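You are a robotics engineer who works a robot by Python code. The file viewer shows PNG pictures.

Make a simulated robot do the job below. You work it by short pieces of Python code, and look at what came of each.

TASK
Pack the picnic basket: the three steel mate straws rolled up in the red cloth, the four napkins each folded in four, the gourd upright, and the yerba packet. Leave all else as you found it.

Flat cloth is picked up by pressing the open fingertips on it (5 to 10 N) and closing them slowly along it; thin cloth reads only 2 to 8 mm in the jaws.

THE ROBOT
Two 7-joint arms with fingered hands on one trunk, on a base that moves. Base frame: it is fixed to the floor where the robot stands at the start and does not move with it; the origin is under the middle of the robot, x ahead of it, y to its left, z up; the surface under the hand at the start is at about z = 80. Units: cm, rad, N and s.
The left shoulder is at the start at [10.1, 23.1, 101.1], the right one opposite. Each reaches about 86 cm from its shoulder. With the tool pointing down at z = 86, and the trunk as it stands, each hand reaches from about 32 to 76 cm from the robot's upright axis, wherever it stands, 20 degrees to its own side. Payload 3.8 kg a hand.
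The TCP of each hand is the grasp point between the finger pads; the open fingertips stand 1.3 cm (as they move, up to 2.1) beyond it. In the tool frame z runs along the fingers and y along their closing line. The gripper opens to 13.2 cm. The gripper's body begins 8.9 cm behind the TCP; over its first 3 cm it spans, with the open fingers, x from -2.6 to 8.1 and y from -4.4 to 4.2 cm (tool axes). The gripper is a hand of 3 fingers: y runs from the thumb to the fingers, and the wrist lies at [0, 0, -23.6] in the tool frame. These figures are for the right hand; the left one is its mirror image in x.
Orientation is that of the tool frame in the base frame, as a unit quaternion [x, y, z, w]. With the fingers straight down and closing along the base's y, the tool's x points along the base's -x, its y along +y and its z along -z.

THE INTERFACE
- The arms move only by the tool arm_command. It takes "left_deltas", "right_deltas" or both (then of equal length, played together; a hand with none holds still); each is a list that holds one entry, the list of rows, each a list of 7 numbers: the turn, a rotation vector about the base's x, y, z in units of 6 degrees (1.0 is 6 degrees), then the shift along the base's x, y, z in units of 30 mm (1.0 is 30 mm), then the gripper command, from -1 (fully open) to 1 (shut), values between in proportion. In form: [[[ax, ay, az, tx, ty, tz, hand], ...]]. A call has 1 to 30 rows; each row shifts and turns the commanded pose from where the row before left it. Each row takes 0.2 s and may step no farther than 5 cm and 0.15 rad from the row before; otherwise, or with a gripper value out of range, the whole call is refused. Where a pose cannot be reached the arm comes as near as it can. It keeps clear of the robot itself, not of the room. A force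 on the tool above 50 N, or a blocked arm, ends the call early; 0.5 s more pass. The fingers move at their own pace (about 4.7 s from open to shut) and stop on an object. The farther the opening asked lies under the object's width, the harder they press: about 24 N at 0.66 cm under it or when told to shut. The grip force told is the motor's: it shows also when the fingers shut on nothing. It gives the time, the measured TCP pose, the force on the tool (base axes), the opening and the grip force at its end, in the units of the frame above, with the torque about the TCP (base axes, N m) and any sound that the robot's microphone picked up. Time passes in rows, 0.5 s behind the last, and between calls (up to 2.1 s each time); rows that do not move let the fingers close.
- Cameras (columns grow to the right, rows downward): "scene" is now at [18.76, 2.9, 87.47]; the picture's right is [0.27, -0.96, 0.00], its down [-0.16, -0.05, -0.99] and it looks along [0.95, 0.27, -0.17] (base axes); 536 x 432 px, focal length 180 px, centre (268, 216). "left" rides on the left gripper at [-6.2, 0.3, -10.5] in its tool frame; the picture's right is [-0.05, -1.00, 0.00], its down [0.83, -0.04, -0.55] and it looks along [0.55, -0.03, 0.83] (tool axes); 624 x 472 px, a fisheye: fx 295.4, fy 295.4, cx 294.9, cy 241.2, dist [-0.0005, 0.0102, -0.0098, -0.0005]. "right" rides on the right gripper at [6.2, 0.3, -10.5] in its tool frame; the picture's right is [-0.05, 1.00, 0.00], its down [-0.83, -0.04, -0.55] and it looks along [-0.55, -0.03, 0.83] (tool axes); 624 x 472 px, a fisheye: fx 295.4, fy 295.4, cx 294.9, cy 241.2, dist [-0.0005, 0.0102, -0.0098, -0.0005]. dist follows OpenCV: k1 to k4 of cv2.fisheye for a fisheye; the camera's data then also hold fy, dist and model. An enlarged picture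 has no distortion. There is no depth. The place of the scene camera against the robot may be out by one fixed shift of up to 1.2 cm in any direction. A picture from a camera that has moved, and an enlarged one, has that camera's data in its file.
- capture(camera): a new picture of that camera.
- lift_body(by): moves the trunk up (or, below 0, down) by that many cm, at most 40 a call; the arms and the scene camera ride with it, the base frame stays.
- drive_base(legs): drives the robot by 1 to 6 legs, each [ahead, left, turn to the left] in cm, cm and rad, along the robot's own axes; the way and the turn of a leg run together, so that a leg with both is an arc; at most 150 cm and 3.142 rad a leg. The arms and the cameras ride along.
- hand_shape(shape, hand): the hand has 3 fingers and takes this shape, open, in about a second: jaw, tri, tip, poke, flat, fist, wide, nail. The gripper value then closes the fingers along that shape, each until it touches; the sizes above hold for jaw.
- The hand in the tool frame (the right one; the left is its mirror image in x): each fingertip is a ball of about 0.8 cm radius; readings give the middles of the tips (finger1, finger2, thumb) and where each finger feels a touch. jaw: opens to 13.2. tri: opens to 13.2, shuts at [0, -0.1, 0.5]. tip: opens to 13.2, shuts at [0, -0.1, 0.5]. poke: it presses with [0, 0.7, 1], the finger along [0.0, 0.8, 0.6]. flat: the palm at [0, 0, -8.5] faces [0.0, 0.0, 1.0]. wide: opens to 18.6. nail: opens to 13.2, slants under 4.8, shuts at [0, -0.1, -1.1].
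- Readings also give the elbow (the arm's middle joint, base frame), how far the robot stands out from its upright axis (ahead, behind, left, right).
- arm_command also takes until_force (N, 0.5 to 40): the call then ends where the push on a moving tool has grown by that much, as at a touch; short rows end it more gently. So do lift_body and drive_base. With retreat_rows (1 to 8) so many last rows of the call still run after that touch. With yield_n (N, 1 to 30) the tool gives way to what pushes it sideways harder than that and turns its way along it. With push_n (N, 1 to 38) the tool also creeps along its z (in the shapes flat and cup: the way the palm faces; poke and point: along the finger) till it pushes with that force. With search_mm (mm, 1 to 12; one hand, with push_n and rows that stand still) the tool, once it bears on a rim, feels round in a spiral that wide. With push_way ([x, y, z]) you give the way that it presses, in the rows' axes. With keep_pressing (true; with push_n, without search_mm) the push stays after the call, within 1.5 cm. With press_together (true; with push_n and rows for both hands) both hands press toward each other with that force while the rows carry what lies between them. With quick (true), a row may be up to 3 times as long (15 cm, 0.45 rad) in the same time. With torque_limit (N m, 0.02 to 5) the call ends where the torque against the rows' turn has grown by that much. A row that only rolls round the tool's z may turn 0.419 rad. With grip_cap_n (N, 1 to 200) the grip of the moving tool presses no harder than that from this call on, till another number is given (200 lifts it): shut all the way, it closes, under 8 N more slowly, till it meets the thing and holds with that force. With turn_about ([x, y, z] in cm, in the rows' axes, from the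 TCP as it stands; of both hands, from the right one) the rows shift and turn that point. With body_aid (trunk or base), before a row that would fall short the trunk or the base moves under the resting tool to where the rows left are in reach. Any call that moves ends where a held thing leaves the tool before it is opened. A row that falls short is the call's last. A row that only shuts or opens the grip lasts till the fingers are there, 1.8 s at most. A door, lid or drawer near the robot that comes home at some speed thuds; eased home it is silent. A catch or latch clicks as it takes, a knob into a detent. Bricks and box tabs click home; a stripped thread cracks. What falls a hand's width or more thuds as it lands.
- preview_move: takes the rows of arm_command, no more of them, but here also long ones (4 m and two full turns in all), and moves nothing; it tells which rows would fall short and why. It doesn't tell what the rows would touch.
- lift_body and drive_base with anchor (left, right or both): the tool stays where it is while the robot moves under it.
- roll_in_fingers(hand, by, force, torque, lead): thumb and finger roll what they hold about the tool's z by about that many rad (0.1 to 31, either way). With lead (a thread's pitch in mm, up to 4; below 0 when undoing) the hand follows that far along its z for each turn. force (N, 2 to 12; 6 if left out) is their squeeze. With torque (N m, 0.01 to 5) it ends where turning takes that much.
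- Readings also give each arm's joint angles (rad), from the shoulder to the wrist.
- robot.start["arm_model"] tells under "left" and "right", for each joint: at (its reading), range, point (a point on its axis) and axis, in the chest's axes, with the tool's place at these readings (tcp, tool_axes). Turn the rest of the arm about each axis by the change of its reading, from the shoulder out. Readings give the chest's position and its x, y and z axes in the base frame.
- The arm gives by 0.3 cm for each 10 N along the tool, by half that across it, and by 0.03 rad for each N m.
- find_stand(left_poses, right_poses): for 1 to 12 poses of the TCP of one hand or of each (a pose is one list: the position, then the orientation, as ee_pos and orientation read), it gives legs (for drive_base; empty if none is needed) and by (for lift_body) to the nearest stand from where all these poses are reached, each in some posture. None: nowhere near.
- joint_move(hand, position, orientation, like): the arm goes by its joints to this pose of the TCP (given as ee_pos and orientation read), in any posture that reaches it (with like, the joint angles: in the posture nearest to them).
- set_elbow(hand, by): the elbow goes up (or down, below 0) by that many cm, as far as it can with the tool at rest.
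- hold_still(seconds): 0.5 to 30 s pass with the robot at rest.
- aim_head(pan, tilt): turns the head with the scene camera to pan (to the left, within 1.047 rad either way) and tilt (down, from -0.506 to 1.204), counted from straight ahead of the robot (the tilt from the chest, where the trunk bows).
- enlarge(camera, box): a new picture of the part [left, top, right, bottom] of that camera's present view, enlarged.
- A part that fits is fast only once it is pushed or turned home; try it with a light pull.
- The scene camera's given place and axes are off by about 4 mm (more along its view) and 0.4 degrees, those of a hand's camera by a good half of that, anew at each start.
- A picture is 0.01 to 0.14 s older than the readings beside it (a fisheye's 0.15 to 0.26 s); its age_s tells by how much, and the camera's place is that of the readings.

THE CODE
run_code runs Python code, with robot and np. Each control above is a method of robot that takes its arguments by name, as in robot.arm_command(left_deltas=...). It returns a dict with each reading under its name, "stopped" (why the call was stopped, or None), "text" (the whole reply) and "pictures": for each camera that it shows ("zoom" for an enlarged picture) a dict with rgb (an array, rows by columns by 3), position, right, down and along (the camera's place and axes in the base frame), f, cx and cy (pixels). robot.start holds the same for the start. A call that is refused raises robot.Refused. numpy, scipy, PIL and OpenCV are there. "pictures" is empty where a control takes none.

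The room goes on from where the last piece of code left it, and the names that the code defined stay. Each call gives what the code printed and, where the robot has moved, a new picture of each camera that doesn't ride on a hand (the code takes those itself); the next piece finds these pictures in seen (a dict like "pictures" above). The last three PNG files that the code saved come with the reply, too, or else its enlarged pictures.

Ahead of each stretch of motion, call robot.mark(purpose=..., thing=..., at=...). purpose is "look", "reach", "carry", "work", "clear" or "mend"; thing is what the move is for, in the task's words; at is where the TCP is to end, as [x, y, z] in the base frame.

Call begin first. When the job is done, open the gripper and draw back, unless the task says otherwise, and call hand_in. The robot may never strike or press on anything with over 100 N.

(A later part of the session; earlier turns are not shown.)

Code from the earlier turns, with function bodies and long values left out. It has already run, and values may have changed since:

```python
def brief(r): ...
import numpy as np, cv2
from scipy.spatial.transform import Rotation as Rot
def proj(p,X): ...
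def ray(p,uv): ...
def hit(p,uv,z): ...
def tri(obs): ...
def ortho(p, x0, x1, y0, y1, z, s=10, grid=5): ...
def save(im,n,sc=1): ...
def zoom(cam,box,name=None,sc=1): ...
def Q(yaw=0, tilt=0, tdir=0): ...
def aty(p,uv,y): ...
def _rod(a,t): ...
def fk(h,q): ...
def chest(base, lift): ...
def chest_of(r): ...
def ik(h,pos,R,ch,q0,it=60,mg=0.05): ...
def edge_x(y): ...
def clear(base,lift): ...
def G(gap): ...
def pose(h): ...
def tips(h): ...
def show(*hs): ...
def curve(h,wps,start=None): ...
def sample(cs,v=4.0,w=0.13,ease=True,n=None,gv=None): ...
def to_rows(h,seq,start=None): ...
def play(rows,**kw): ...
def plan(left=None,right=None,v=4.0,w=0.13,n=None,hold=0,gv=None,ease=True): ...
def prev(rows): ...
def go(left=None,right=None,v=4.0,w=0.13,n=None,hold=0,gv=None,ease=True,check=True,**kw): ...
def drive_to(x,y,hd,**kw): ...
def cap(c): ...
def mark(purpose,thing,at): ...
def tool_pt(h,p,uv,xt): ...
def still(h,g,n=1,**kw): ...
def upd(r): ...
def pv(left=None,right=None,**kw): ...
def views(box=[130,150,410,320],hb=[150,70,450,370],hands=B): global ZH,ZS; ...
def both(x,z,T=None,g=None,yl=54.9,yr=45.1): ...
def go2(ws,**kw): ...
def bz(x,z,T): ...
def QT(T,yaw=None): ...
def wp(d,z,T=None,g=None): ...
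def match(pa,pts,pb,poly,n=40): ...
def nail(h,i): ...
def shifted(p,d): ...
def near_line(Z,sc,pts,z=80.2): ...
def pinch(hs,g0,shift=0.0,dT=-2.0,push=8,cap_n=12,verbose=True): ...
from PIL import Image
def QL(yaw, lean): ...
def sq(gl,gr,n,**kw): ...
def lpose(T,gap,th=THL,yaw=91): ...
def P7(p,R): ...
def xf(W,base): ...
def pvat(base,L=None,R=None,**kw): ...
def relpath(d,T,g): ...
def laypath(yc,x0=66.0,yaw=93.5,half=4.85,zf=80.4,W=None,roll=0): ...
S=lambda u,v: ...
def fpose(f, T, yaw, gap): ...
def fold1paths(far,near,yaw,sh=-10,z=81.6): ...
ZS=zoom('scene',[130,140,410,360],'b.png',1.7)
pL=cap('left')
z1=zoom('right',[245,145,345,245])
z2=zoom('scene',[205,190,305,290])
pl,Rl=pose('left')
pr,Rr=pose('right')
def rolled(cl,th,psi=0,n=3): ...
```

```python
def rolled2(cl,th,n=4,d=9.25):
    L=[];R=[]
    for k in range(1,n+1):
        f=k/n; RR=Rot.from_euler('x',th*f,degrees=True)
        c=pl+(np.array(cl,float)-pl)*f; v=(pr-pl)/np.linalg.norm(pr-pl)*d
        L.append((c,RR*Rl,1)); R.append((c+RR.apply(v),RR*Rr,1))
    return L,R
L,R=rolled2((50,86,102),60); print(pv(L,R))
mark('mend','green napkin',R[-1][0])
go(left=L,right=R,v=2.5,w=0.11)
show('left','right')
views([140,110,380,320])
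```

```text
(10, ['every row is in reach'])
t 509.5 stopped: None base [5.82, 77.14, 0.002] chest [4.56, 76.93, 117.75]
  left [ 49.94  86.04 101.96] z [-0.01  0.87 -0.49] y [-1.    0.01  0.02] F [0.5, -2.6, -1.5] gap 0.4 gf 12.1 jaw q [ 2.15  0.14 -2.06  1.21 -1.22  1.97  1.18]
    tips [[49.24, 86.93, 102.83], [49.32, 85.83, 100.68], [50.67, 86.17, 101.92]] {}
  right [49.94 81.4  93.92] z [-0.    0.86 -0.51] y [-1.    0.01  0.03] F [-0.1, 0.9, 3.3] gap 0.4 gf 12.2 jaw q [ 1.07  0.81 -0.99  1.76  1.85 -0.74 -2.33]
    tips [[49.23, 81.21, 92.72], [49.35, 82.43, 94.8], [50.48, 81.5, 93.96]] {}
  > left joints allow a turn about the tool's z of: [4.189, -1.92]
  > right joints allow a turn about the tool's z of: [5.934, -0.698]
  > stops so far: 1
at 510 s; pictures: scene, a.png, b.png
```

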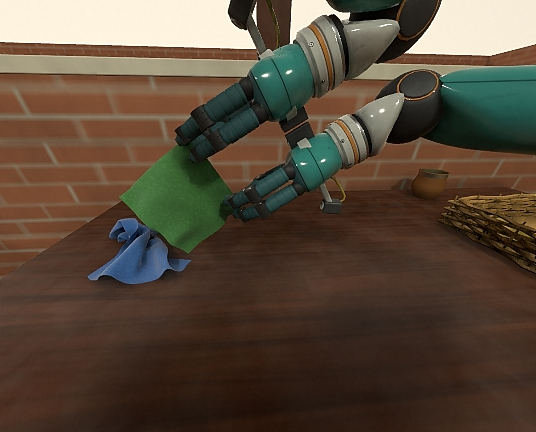

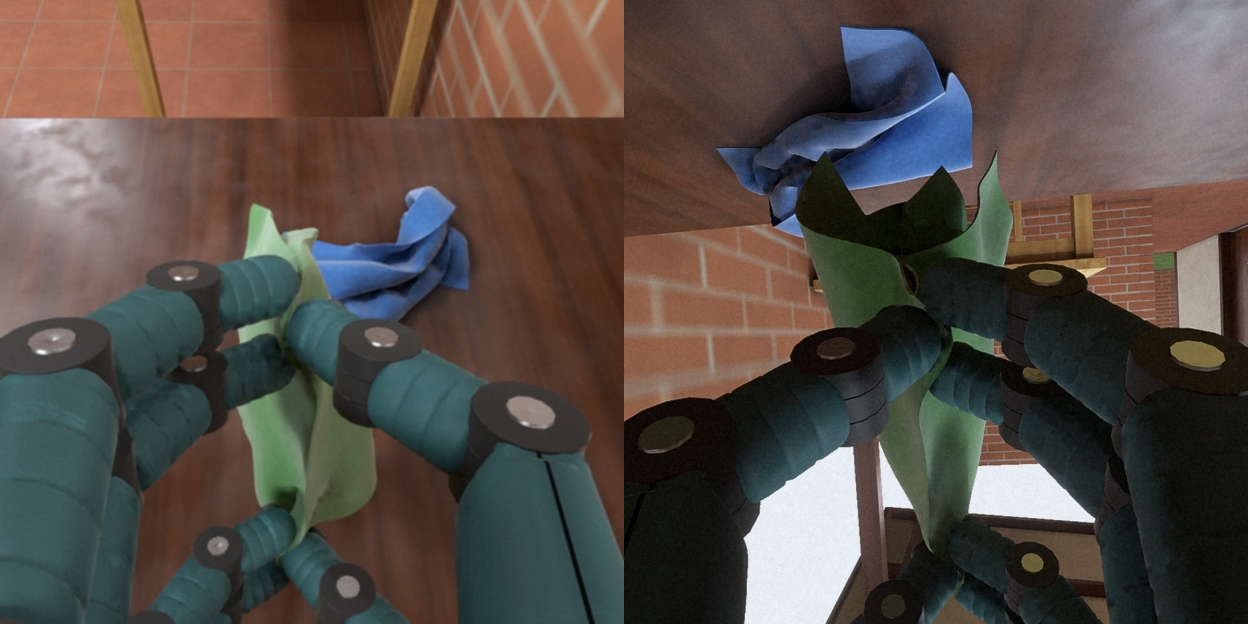

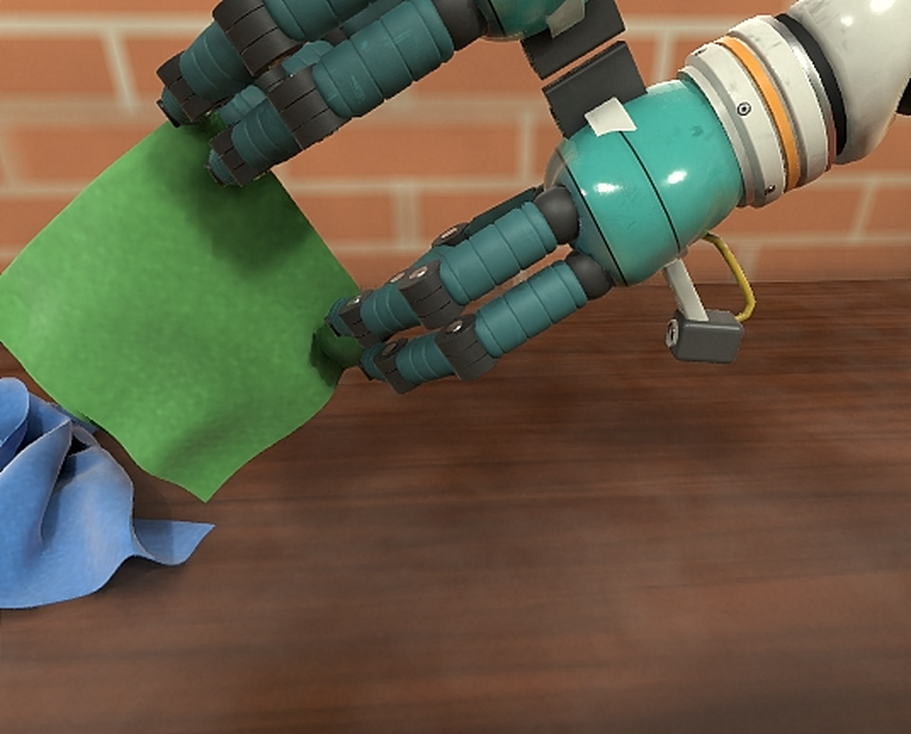

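```python
z1=zoom('right',[215,125,355,265]); z2=zoom('left',[235,270,345,380])
g=lambda im:(255*(im/255.0)**0.6).astype(np.uint8)
save(np.hstack([g(z1['rgb']),z2['rgb']]),'a.png',1.0)
z3=zoom('scene',[165,170,265,270],'b.png',1.5)
```

```text
at 510 s; pictures: a.png, b.png
```

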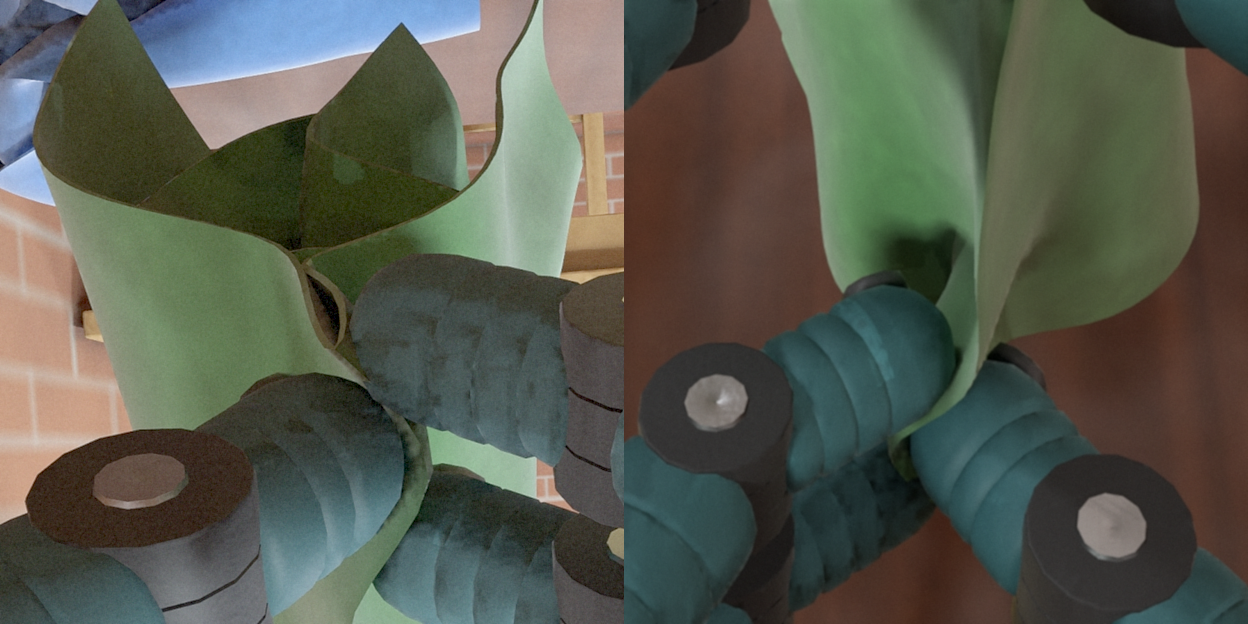

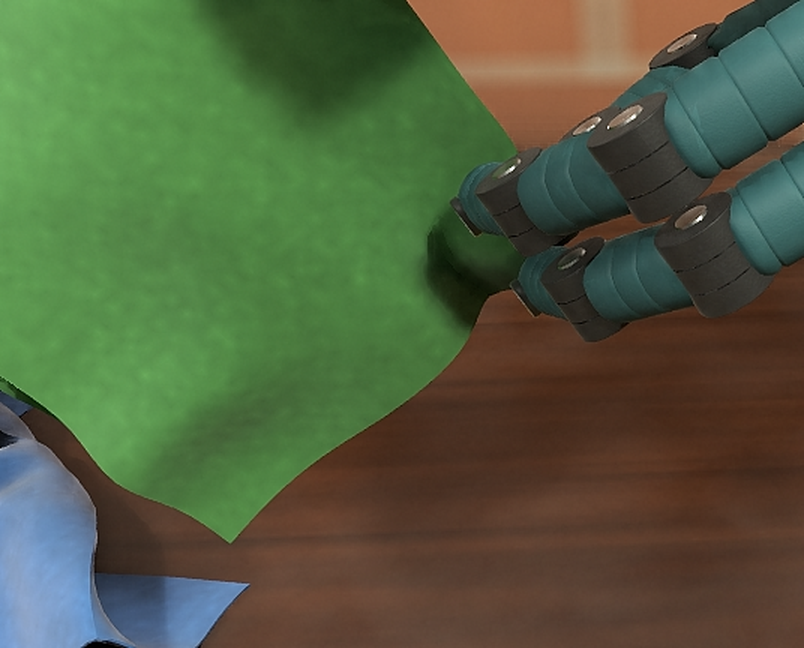

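```python
pl,Rl=pose('left'); pr,Rr=pose('right')
tz=Rr.apply([0,0,1]); 
mark('mend','green napkin',pr+tz*1.0)
go(right=[(pr+tz*0.1,Rr,G(1.6)),(pr+tz*1.0,Rr,G(3.0))],n=5)
show('left','right')
z1=zoom('right',[190,110,380,300]); z2=zoom('left',[215,230,375,390])
save(np.hstack([g(z1['rgb']),z2['rgb']]),'a.png',1.0)
ZS=zoom('scene',[115,135,295,285],'b.png',1.5)
```

```text
t 511.5 stopped: None base [5.82, 77.14, 0.002] chest [4.55, 76.92, 117.75]
  left [ 49.94  86.01 101.98] z [-0.    0.87 -0.5 ] y [-1.    0.01  0.02] F [0.3, -1.8, -0.4] gap 0.4 gf 12.1 jaw q [ 2.15  0.14 -2.06  1.21 -1.22  1.97  1.18]
    tips [[49.24, 86.9, 102.85], [49.32, 85.79, 100.7], [50.67, 86.14, 101.94]] {}
  right [49.79 82.28 93.4 ] z [-0.    0.86 -0.51] y [-1.    0.01  0.03] F [-0.2, 0.5, 1.9] gap 2.94 gf 0.1 jaw q [ 1.07  0.79 -1.    1.75  1.83 -0.73 -2.32]
    tips [[47.47, 82.13, 92.17], [47.5, 83.38, 94.26], [52.16, 82.56, 93.12]] {}
  > right joints allow a turn about the tool's z of: [5.934, -0.698]
  > stops so far: 1
at 512 s; pictures: scene, a.png, b.png
```

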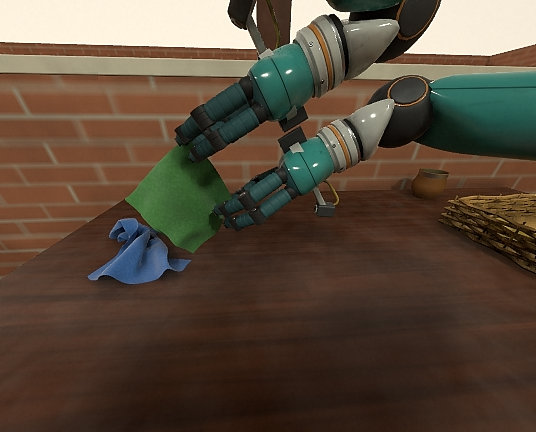

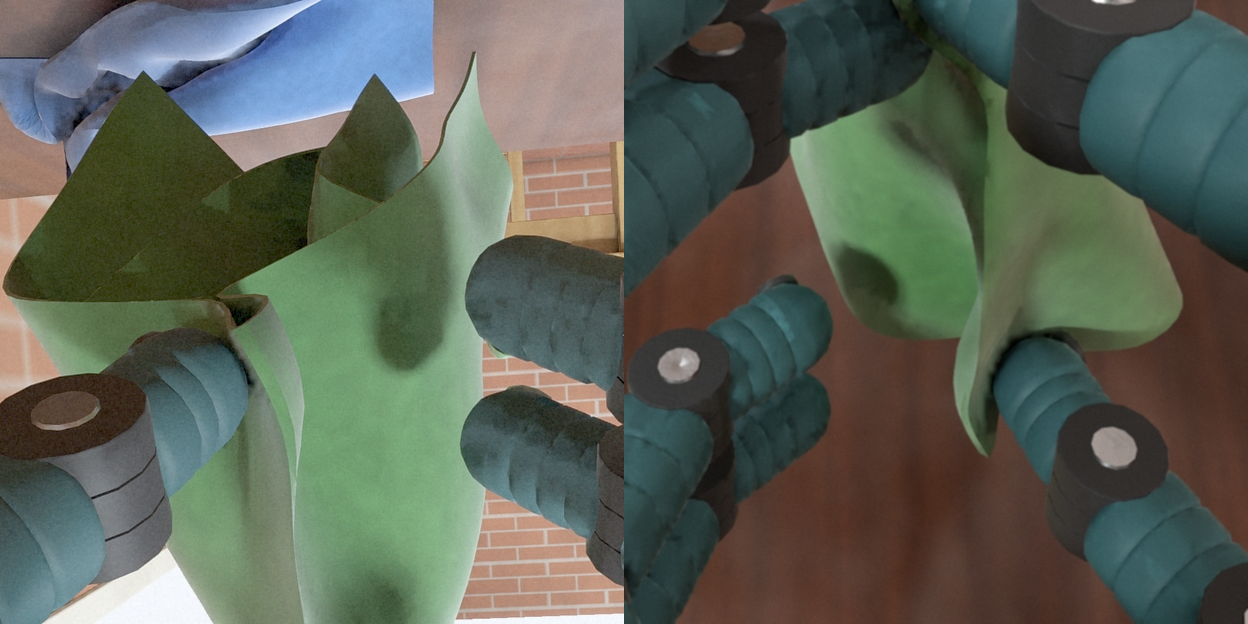

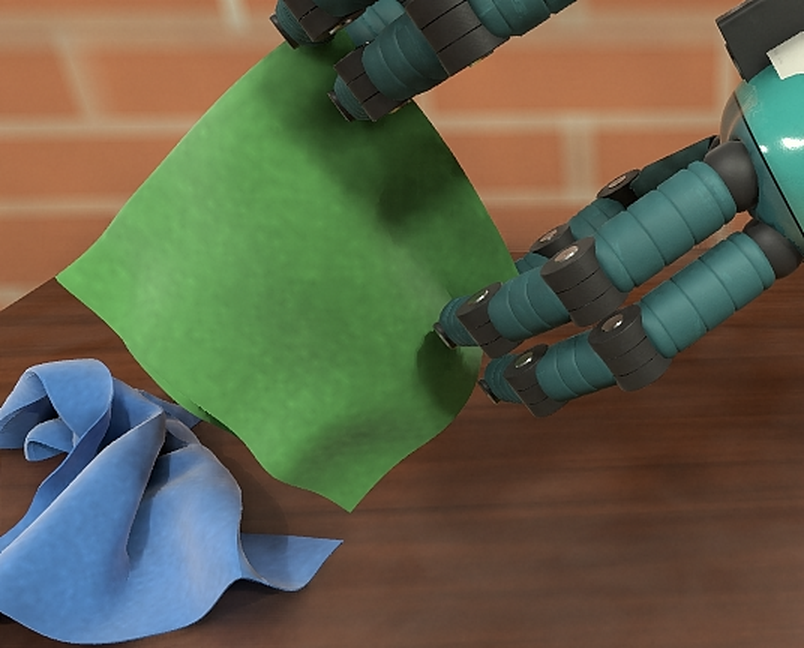

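```python
z1=zoom('right',[225,170,305,250]); 
g2=lambda im:(255*(im/255.0)**0.45).astype(np.uint8)
z2=zoom('left',[270,290,360,380])
save(np.hstack([g2(z1['rgb']),z2['rgb']]),'a.png',1.0)
```

```text
at 512 s; pictures: a.png
```

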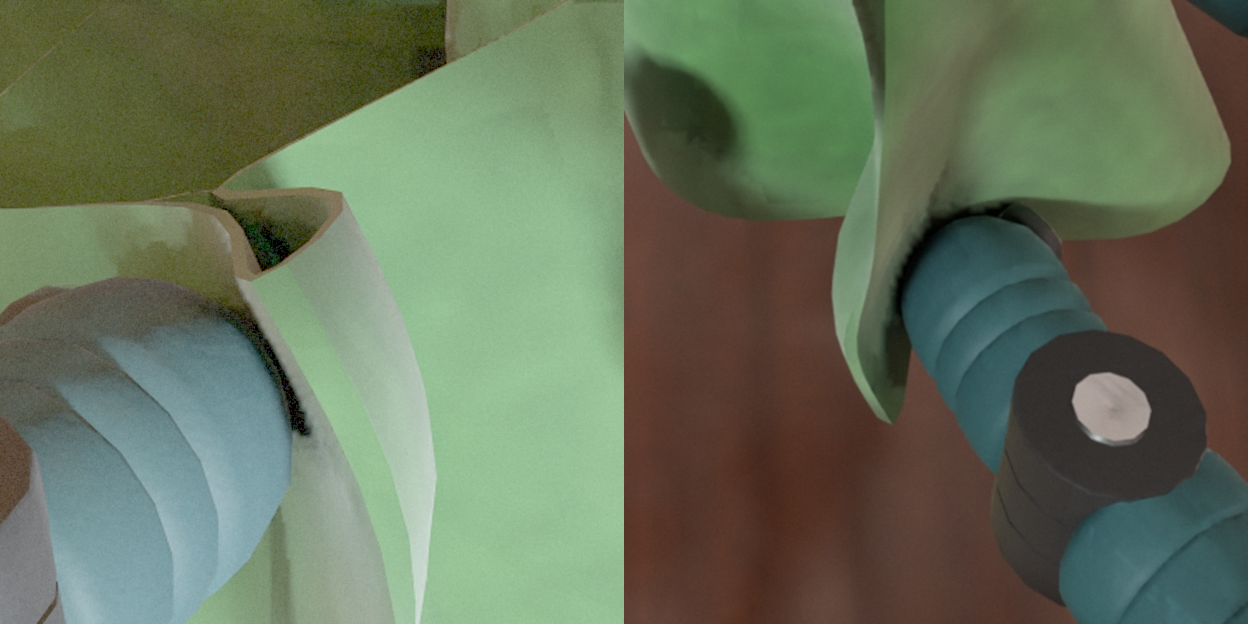

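```python
pr,Rr=pose('right')
go(right=[(pr+[0.9,0,0]-tz*0.2,Rr,G(3.8))],n=3)
show('right')
z1=zoom('right',[190,110,380,300]); z2=zoom('left',[215,230,375,390])
save(np.hstack([g(z1['rgb']),z2['rgb']]),'a.png',1.0)
ZS=zoom('scene',[115,135,295,285],'b.png',1.5)
```

```text
t 512.5 stopped: None base [5.81, 77.14, 0.002] chest [4.55, 76.92, 117.75]
  right [50.77 82.15 93.49] z [-0.    0.86 -0.51] y [-1.    0.01  0.03] F [-0.2, 0.1, 1.7] gap 3.69 gf 0.1 jaw q [ 1.08  0.78 -0.98  1.71  1.85 -0.75 -2.35]
    tips [[48.07, 82.13, 92.26], [48.15, 83.26, 94.38], [53.53, 82.55, 93.18]] {}
  > right joints allow a turn about the tool's z of: [5.934, -0.698]
  > stops so far: 1
at 513 s; pictures: scene, a.png, b.png
```

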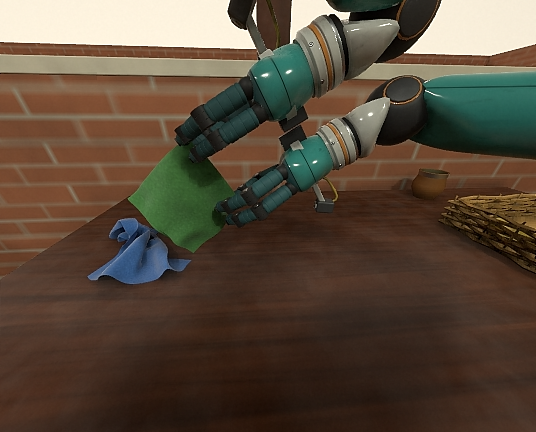

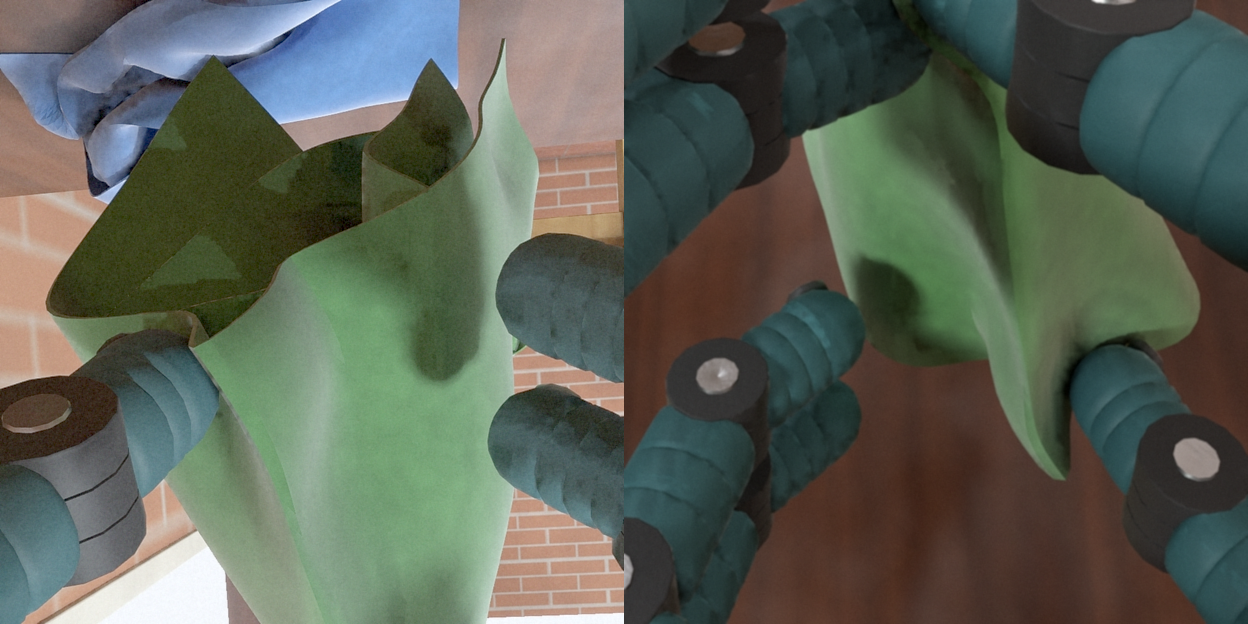

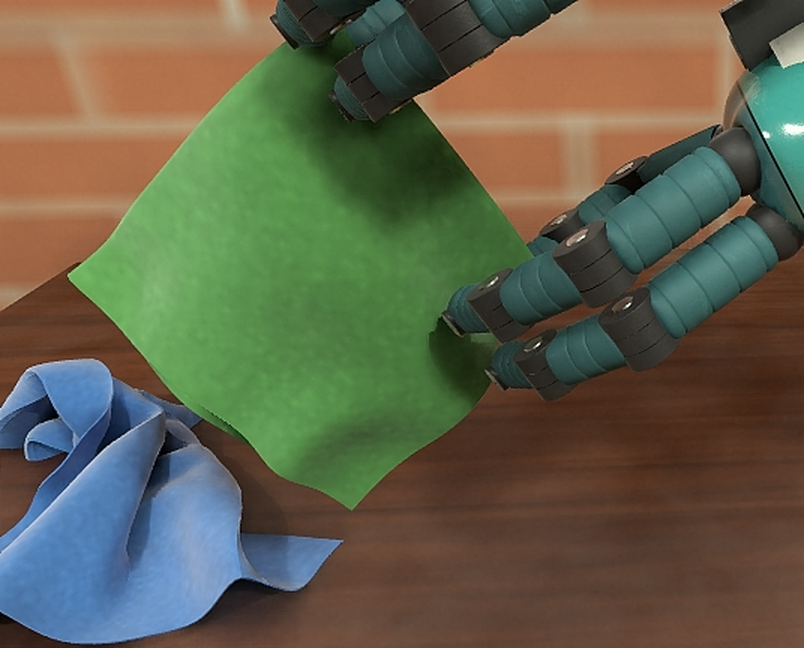

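```python
pr,Rr=pose('right')
go(right=[(pr+[0.1,0,0]-tz*2.0,Rr,G(4.6))],n=4)
show('right')
z1=zoom('right',[190,110,380,300]); z2=zoom('left',[215,230,375,390])
save(np.hstack([g(z1['rgb']),z2['rgb']]),'a.png',1.0)
ZS=zoom('scene',[115,135,295,285],'b.png',1.5)
```

```text
t 513.8 stopped: None base [5.81, 77.14, 0.002] chest [4.5, 76.91, 117.79]
  right [50.88 80.37 94.53] z [-0.    0.86 -0.51] y [-1.    0.01  0.03] F [-0.1, 0.1, 2.1] gap 4.46 gf 0.0 jaw q [ 1.07  0.82 -0.97  1.73  1.9  -0.77 -2.38]
    tips [[47.78, 80.25, 93.26], [47.92, 81.56, 95.31], [54.11, 80.67, 94.26]] {}
  > right joints allow a turn about the tool's z of: [5.934, -0.698]
  > stops so far: 1
at 514 s; pictures: scene, a.png, b.png
```

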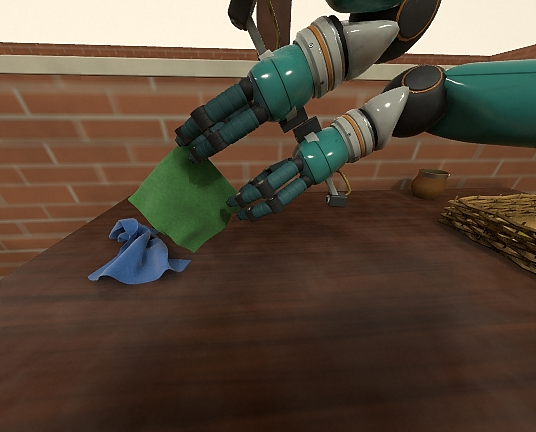

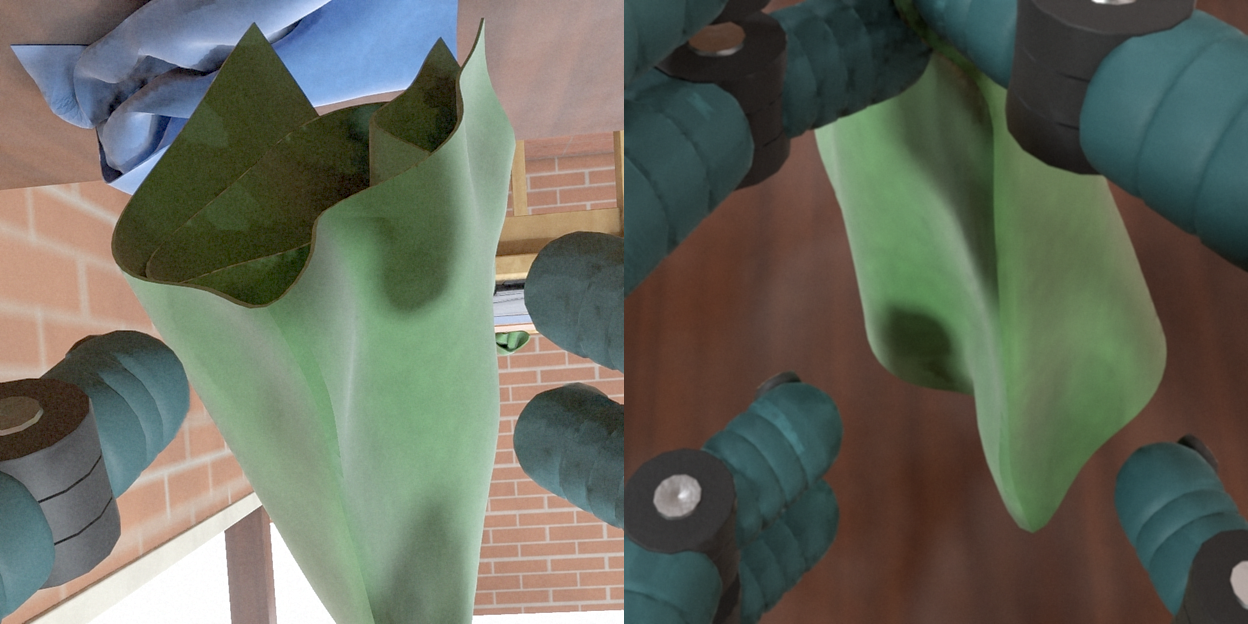

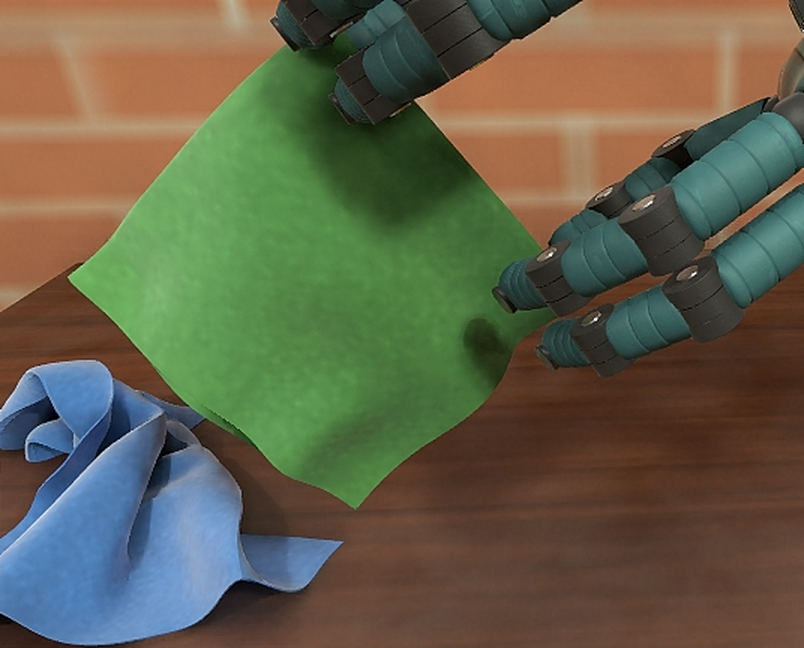

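```python
pr,Rr=pose('right')
def intool(p): return np.round(Rr.inv().apply(p-pr),1)
for nm,obs in [('ridge',[(z1,(262,306)),(z2,(408,530))]),('farflare',[(z1,(112,245)),(z2,(540,370))]),('nearflare',[(z1,(460,110)),(z2,(252,360))]),('nearcorner',[(z1,(482,18)),(ZS,np.array([357,509])/1.5)]),('nearneck',[(z1,(318,218)),(z2,(350,392))])]:
    p,e=tri(obs); print(nm,p,e,intool(p))
print(intool(pose('left')[0]))
```

```text
ridge [51.96 80.4  93.21] [0.03 0.03] [ 1.1 -1.1  0.7]
farflare [54.85 83.34 91.65] [0.06 0.06] [ 0.9 -4.   4. ]
nearflare [48.87 83.71 89.78] [0.15 0.15] [2.5 1.9 5.3]
nearcorner [47.88 87.89 87.01] [0.44 0.44] [ 2.8  2.9 10.3]
nearneck [51.15 82.86 91.58] [0.12 0.12] [ 1.3 -0.3  3.6]
[-9.2  1.2  1.1]
at 514 s; pictures: none, as the robot has not moved
```

```python
pl,Rl=pose('left')
def ray(p,uv):
    o=np.array(p['position'],float); d=hit(p,uv,o[2]-10)-o
    if np.dot(d,p['along'])<0: d=-d
    return o,d/np.linalg.norm(d)
def sph(p,uv,c,r):
    o,d=ray(p,uv); b=np.dot(d,o-c); q=b*b-(np.dot(o-c,o-c)-r*r)
    return [np.round(o+d*(-b+s*np.sqrt(max(q,0))),1) for s in (-1,1)]
for nm,uv in [('outer far',(253,22)),('inner near',(440,38)),('outer near',(482,18))]:
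    print(nm,sph(z1,uv,pl,15.3),sph(z1,uv,pl,15.8))
zr=zoom('right',[200,90,380,230]); zl=zoom('left',[225,120,365,330])
save(np.hstack([g2(zr['rgb']),zl['rgb']]) if zr['rgb'].shape[0]==zl['rgb'].shape[0] else g2(zr['rgb']),'a.png',1.0)
save(zl['rgb'],'c.png',1.0)
```

```text
Traceback (most recent call last):
  File "code198", line 3, in ray
    o=np.array(p['position'],float); d=hit(p,uv,o[2]-10)-o
                                       ~~~^^^^^^^^^^^^^^
  File "code198", line 3, in ray
    o=np.array(p['position'],float); d=hit(p,uv,o[2]-10)-o
                                       ~~~^^^^^^^^^^^^^^
  File "code198", line 3, in ray
    o=np.array(p['position'],float); d=hit(p,uv,o[2]-10)-o
                                       ~~~^^^^^^^^^^^^^^
RecursionError: maximum recursion depth exceeded
at 514 s; pictures: none, as the robot has not moved
```

```python
import dis
dis.dis(hit)
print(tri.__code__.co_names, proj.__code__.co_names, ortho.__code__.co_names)
print({k:(v if k!='rgb' else v.shape) for k,v in pL.items()})
print({k:(v if k!='rgb' else v.shape) for k,v in z1.items()})
```

```text
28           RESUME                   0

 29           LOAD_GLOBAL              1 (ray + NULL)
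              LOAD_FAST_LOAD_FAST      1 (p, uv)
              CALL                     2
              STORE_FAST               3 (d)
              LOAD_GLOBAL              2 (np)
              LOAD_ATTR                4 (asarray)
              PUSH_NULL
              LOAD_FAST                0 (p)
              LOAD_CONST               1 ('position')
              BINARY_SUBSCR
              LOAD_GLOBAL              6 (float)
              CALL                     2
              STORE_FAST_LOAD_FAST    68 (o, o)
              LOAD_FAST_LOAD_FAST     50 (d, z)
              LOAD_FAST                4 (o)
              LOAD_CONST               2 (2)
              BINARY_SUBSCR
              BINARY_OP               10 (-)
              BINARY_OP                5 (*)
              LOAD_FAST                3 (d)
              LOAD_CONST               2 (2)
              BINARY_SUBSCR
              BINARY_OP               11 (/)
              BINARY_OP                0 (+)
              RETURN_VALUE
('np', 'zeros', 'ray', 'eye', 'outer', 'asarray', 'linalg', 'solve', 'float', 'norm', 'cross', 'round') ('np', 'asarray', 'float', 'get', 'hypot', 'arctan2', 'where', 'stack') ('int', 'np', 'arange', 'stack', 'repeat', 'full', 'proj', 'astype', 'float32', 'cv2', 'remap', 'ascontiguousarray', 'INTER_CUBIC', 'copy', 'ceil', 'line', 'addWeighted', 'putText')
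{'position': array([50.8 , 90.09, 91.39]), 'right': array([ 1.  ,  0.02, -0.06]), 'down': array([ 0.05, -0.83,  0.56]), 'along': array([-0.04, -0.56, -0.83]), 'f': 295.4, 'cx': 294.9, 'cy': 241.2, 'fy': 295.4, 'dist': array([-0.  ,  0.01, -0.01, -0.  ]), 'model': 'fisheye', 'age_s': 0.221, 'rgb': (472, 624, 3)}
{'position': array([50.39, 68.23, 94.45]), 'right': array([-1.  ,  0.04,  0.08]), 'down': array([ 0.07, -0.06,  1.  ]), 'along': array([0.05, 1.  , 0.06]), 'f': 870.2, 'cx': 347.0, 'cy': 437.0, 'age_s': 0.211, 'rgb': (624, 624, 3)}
at 514 s; pictures: none, as the robot has not moved
```

```python
def ray(p,uv):
    x=(uv[0]-p['cx'])/p['f']; y=(uv[1]-p['cy'])/p.get('fy',p['f'])
    if p.get('model')=='fisheye':
        td=np.hypot(x,y); k=p['dist']; t=td
        for _ in range(8): t=td/(1+k[0]*t**2+k[1]*t**4+k[2]*t**6+k[3]*t**8)
        s=np.sin(t)/td if td>1e-9 else 1.0
        v=(x*s,y*s,np.cos(t))
    else: v=(x,y,1.0)
    d=v[0]*np.asarray(p['right'],float)+v[1]*np.asarray(p['down'],float)+v[2]*np.asarray(p['along'],float)
    return d/np.linalg.norm(d)
print(tri([(z1,(262,306)),(z2,(408,530))]), proj(pL,hit(pL,(100,100),80)))
def sph(p,uv,c,r):
    o=np.asarray(p['position'],float); d=ray(p,uv); b=np.dot(d,o-c); q=b*b-(np.dot(o-c,o-c)-r*r)
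    return [np.round(o+d*(-b+s*np.sqrt(max(q,0))),1) for s in (-1,1)]
for nm,uv in [('outer far',(253,22)),('inner near',(440,38)),('outer near',(482,18))]:
    print(nm,sph(z1,uv,pl,15.3),sph(z1,uv,pl,15.8))
zr=zoom('right',[210,90,370,250]); zl=zoom('left',[195,120,395,320])
save(np.hstack([g2(zr['rgb']),zl['rgb']]),'a.png',1.0)
```

```text
(array([51.96, 80.4 , 93.21]), array([0.03, 0.03])) [100. 100.]
outer far [array([51.1, 74.7, 91.7]), array([52.5, 86.3, 86.9])] [array([51. , 73.6, 92.2]), array([52.6, 87.3, 86.5])]
inner near [array([49.8, 74.3, 92.1]), array([48.6, 88.1, 86.9])] [array([49.9, 73.4, 92.5]), array([48.5, 89. , 86.5])]
outer near [array([49.5, 74.4, 92. ]), array([47.7, 87.2, 86.9])] [array([49.7, 73.5, 92.4]), array([47.6, 88.2, 86.5])]
at 514 s; pictures: a.png
```

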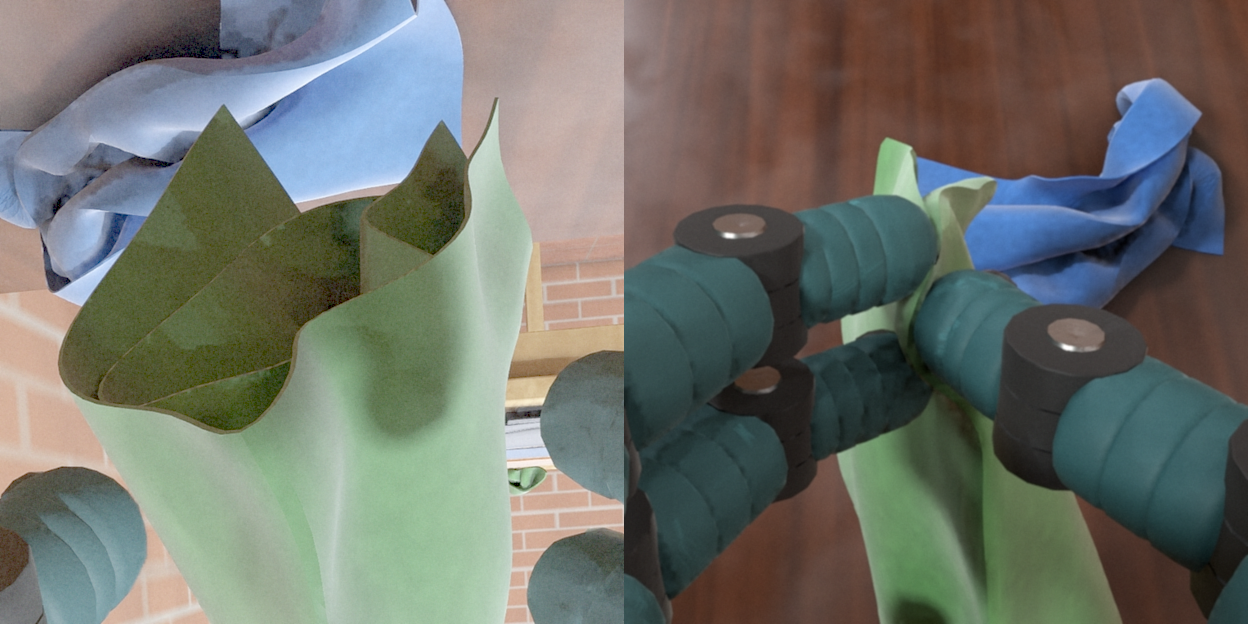

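```python
pl,Rl=pose('left'); pr,Rr=pose('right')
def RX(a): return Rot.from_euler('x',a,degrees=True)
def RZ(a): return Rot.from_euler('z',a,degrees=True)
R0=QT(0,90)
rel=np.array([52.6,86.7,88.9])-pl
for cl,ps,pr_ in [((49,86,118),-15,15),((49,88,118),-15,15),((49,88,116),-5,25),((49,90,120),-25,5)]:
    cl=np.array(cl,float); gp=cl+RZ(ps).apply(rel); Rg=RZ(pr_)*RX(92)*R0; t=Rg.apply([0,0,1])
    L=[((pl+cl)/2,RZ(ps/2)*Rl,1),(cl,RZ(ps)*Rl,1)]
    pre=gp-t*7.5
    R=[((pr+pre)/2-[0,1.5,0],RZ(pr_/2)*RX(76)*R0,G(3.6)),(pre,Rg,G(3.2))]
    print(cl,gp.round(1),pv(L,R),pv(L+[L[-1]],R+[(gp,Rg,G(3.2))]))
```

```text
[ 49.  86. 118.] [ 51.8  86.  104.9] (6, ['every row is in reach']) (8, ['every row is in reach'])
[ 49.  88. 118.] [ 51.8  88.  104.9] (6, ['every row is in reach']) (8, ['every row is in reach'])
[ 49.  88. 116.] [ 51.7  88.5 102.9] (7, ['every row is in reach']) (9, ['every row is in reach'])
[ 49.  90. 120.] [ 51.7  89.5 106.9] (6, ['every row is in reach']) (8, ['every row is in reach'])
at 514 s; pictures: scene
```

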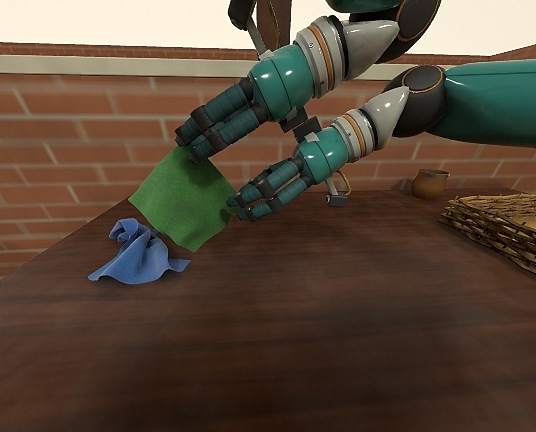

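```python
cl=np.array((49,86,118.)); ps=-15; pr_=15
gp=cl+RZ(ps).apply(rel); Rg=RZ(pr_)*RX(92)*R0; t=Rg.apply([0,0,1]); pre=gp-t*7.5
L=[((pl+cl)/2,RZ(ps/2)*Rl,1),(cl,RZ(ps)*Rl,1)]
R=[((pr+pre)/2-[0,1.5,0],RZ(pr_/2)*RX(76)*R0,G(3.6)),(pre,Rg,G(3.2))]
mark('mend','green napkin',pre)
go(left=L,right=R,n=9,hold=2)
show('left','right')
zr=zoom('right',[195,120,395,320]); ZS=zoom('scene',[140,20,300,190])
save(g(zr['rgb']),'a.png',1.2); save(ZS['rgb'],'b.png',1.6)
```

```text
t 516.4 stopped: None base [5.81, 77.14, 0.002] chest [4.52, 76.92, 117.77]
  left [ 49.01  86.03 118.01] z [ 0.22  0.84 -0.49] y [-0.96  0.26  0.02] F [0.2, -2.2, -0.1] gap 0.4 gf 11.9 jaw q [ 2.57  0.3  -2.08  1.47 -1.15  1.91  0.89]
    tips [[48.56, 87.07, 118.88], [48.36, 85.99, 116.73], [49.75, 85.97, 117.97]] {}
  right [ 53.67  78.74 104.7 ] z [-0.26  0.96  0.04] y [-0.96 -0.26 -0.  ] F [-1.0, 0.1, 2.5] gap 3.1 gf 0.2 jaw q [ 0.93  0.45 -0.39  1.26  2.24 -1.36 -2.9 ]
    tips [[51.2, 78.69, 103.49], [51.29, 78.6, 105.97], [55.93, 79.9, 104.73]] {}
  > left joints allow a turn about the tool's z of: [3.84, -2.269]
  > right joints allow a turn about the tool's z of: [6.109, -0.175]
  > stops so far: 1
at 517 s; pictures: scene, a.png, b.png
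```

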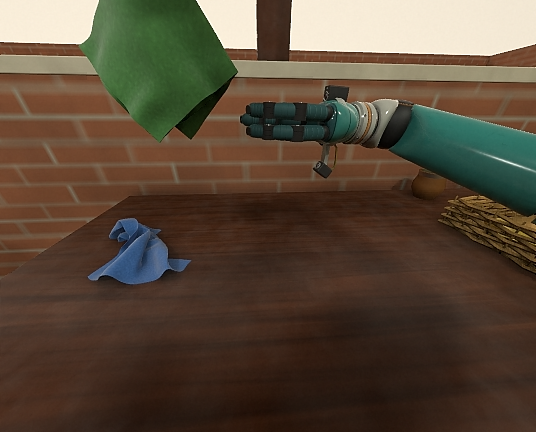

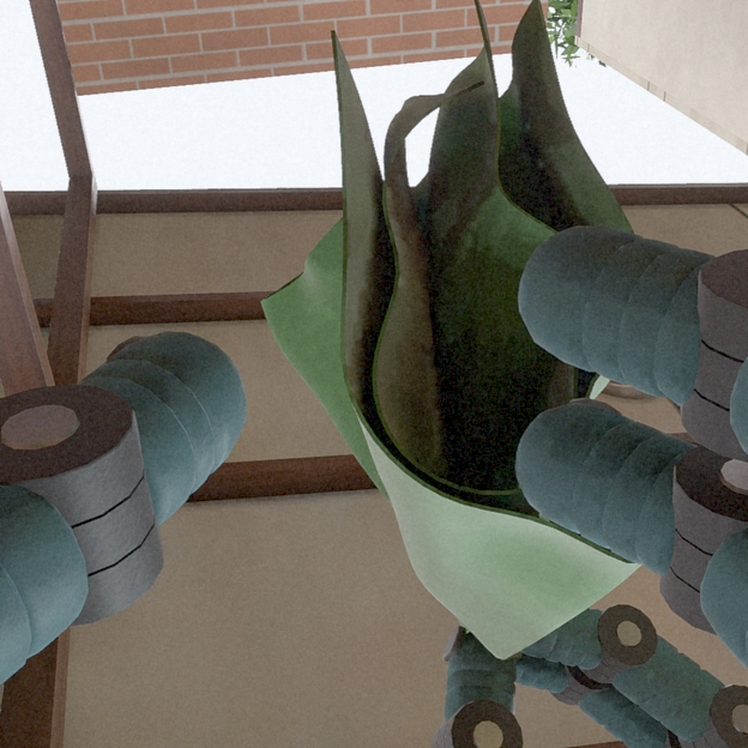

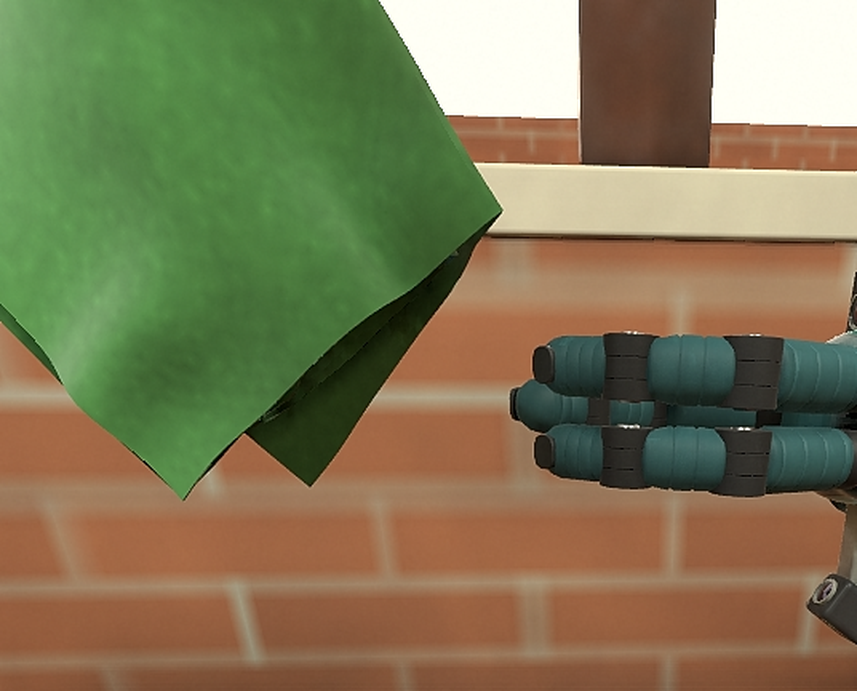

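```python
pl,Rl=pose('left'); pr,Rr=pose('right')
zr2=zoom('right',[255,95,405,245]); zr3=zoom('right',[280,200,400,320])
save(np.hstack([g2(zr2['rgb']),g2(zr3['rgb'])]),'a.png',1.0)
zl=zoom('left',[195,220,395,420]); save(zl['rgb'],'c.png',1.2)
rid=tri([(zr,np.array([637,566])/1.2),(ZS,np.array([502,211])/1.6)]); print('ridge',rid)
fc=tri([(zr,np.array([334,31])/1.2),(ZS,np.array([311,486])/1.6)]); print('far corner',fc)
nc=tri([(zr,np.array([537,-8])/1.2),(ZS,np.array([185,499])/1.6)]); print('near corner',nc)
print(np.linalg.norm(rid[0]-nc[0]),np.linalg.norm(rid[0]-fc[0]),np.linalg.norm(rid[0]-pl))
```

```text
ridge (array([ 49.12,  79.82, 109.42]), array([0.01, 0.01]))
far corner (array([ 52.08,  87.01, 102.57]), array([0.37, 0.37]))
near corner (array([ 47.58,  88.65, 102.68]), array([0.38, 0.38]))
11.215872497698074 10.359234935429816 10.59486775567025
at 517 s; pictures: a.png, c.png
```

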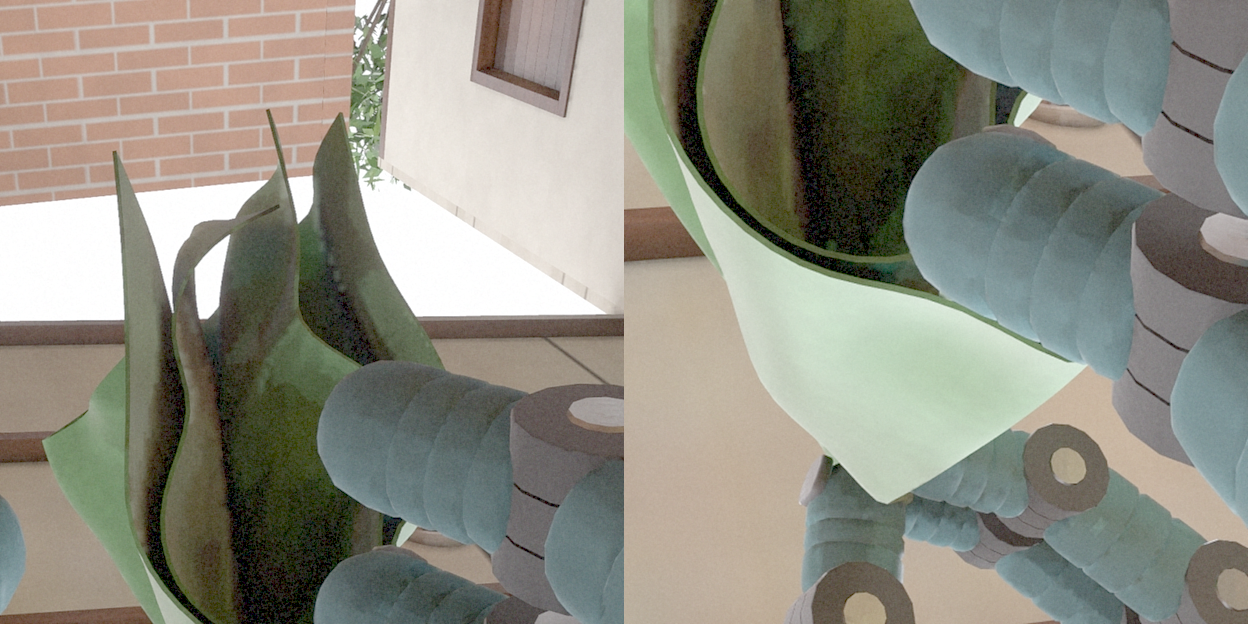

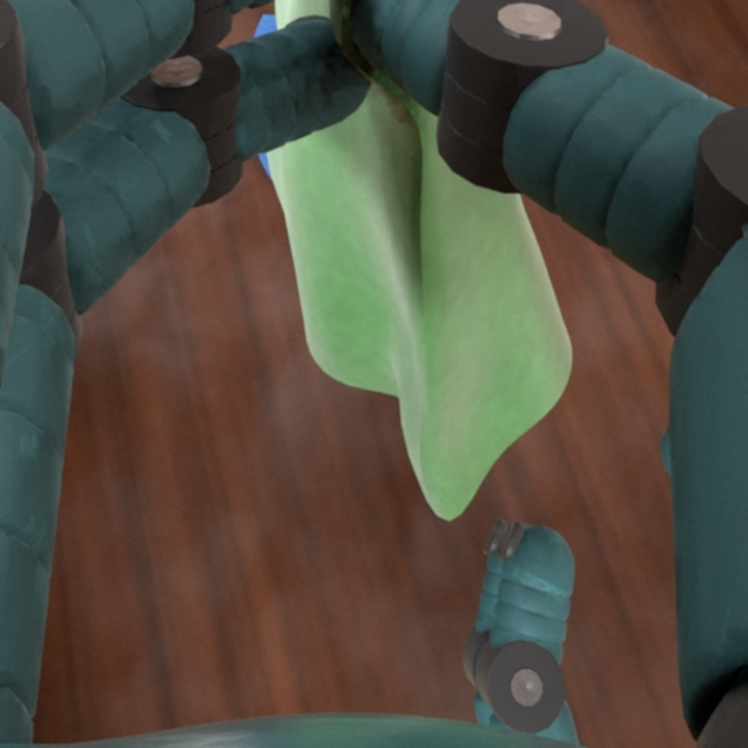

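```python
t=Rr.apply([0,0,1]); gp=np.array([52.1,86.75,104.5])-t*0.5
mark('mend','green napkin',gp)
go(right=[(gp,Rr,G(2.6))],v=2.0,hold=1)
show('right')
zr=zoom('right',[215,110,375,270]); ZS=zoom('scene',[140,60,260,170])
save(g(zr['rgb']),'a.png',1.0); save(ZS['rgb'],'b.png',1.3)
```

```text
t 517.9 stopped: None base [5.82, 77.14, 0.002] chest [4.56, 76.92, 117.73]
  right [ 52.25  86.3  104.44] z [-0.26  0.96  0.03] y [-0.96 -0.26 -0.  ] F [-1.0, 0.2, 2.4] gap 2.54 gf 0.0 jaw q [ 0.96  0.34 -0.46  1.28  2.17 -1.23 -2.88]
    tips [[50.07, 86.28, 103.33], [50.08, 86.17, 105.67], [54.28, 87.29, 104.43]] {}
  > right joints allow a turn about the tool's z of: [6.109, -0.175]
  > stops so far: 1
at 518 s; pictures: scene, a.png, b.png
```

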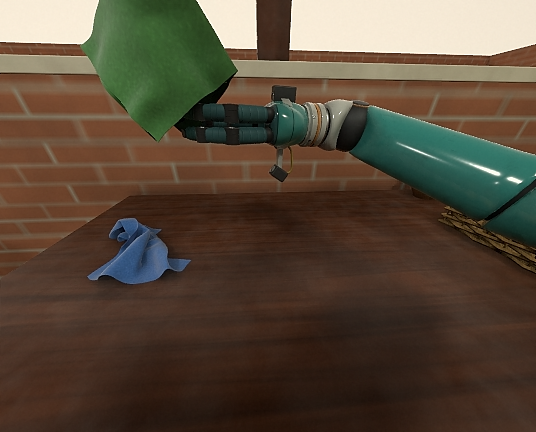

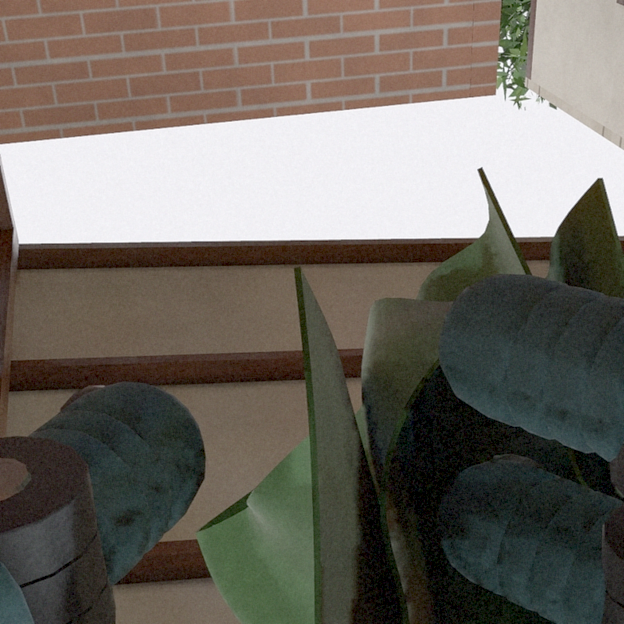

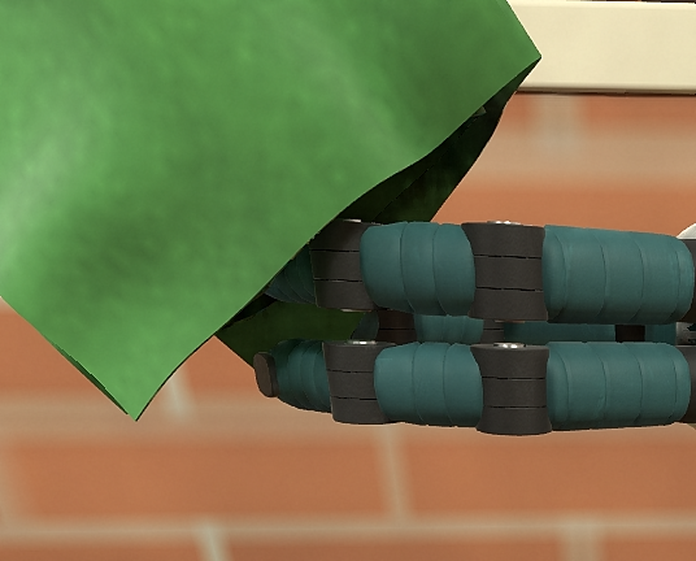

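```python
still('right',1,2,grip_cap_n=12)
show('right')
zr=zoom('right',[215,110,375,270]); ZS=zoom('scene',[140,60,260,170])
save(g(zr['rgb']),'a.png',1.0); save(ZS['rgb'],'b.png',1.3)
```

```text
t 520.6 stopped: None base [5.82, 77.14, 0.002] chest [4.56, 76.92, 117.73]
  right [ 52.26  86.27 104.42] z [-0.26  0.96  0.04] y [-0.97 -0.26 -0.  ] F [-1.1, 0.2, 2.7] gap 0.0 gf 12.3 jaw q [ 0.96  0.34 -0.46  1.28  2.17 -1.23 -2.88]
    tips [[51.47, 86.75, 103.22], [51.43, 86.71, 105.65], [52.53, 86.85, 104.45]] {}
  > right joints allow a turn about the tool's z of: [6.109, -0.175]
  > stops so far: 1
at 521 s; pictures: scene, a.png, b.png
```

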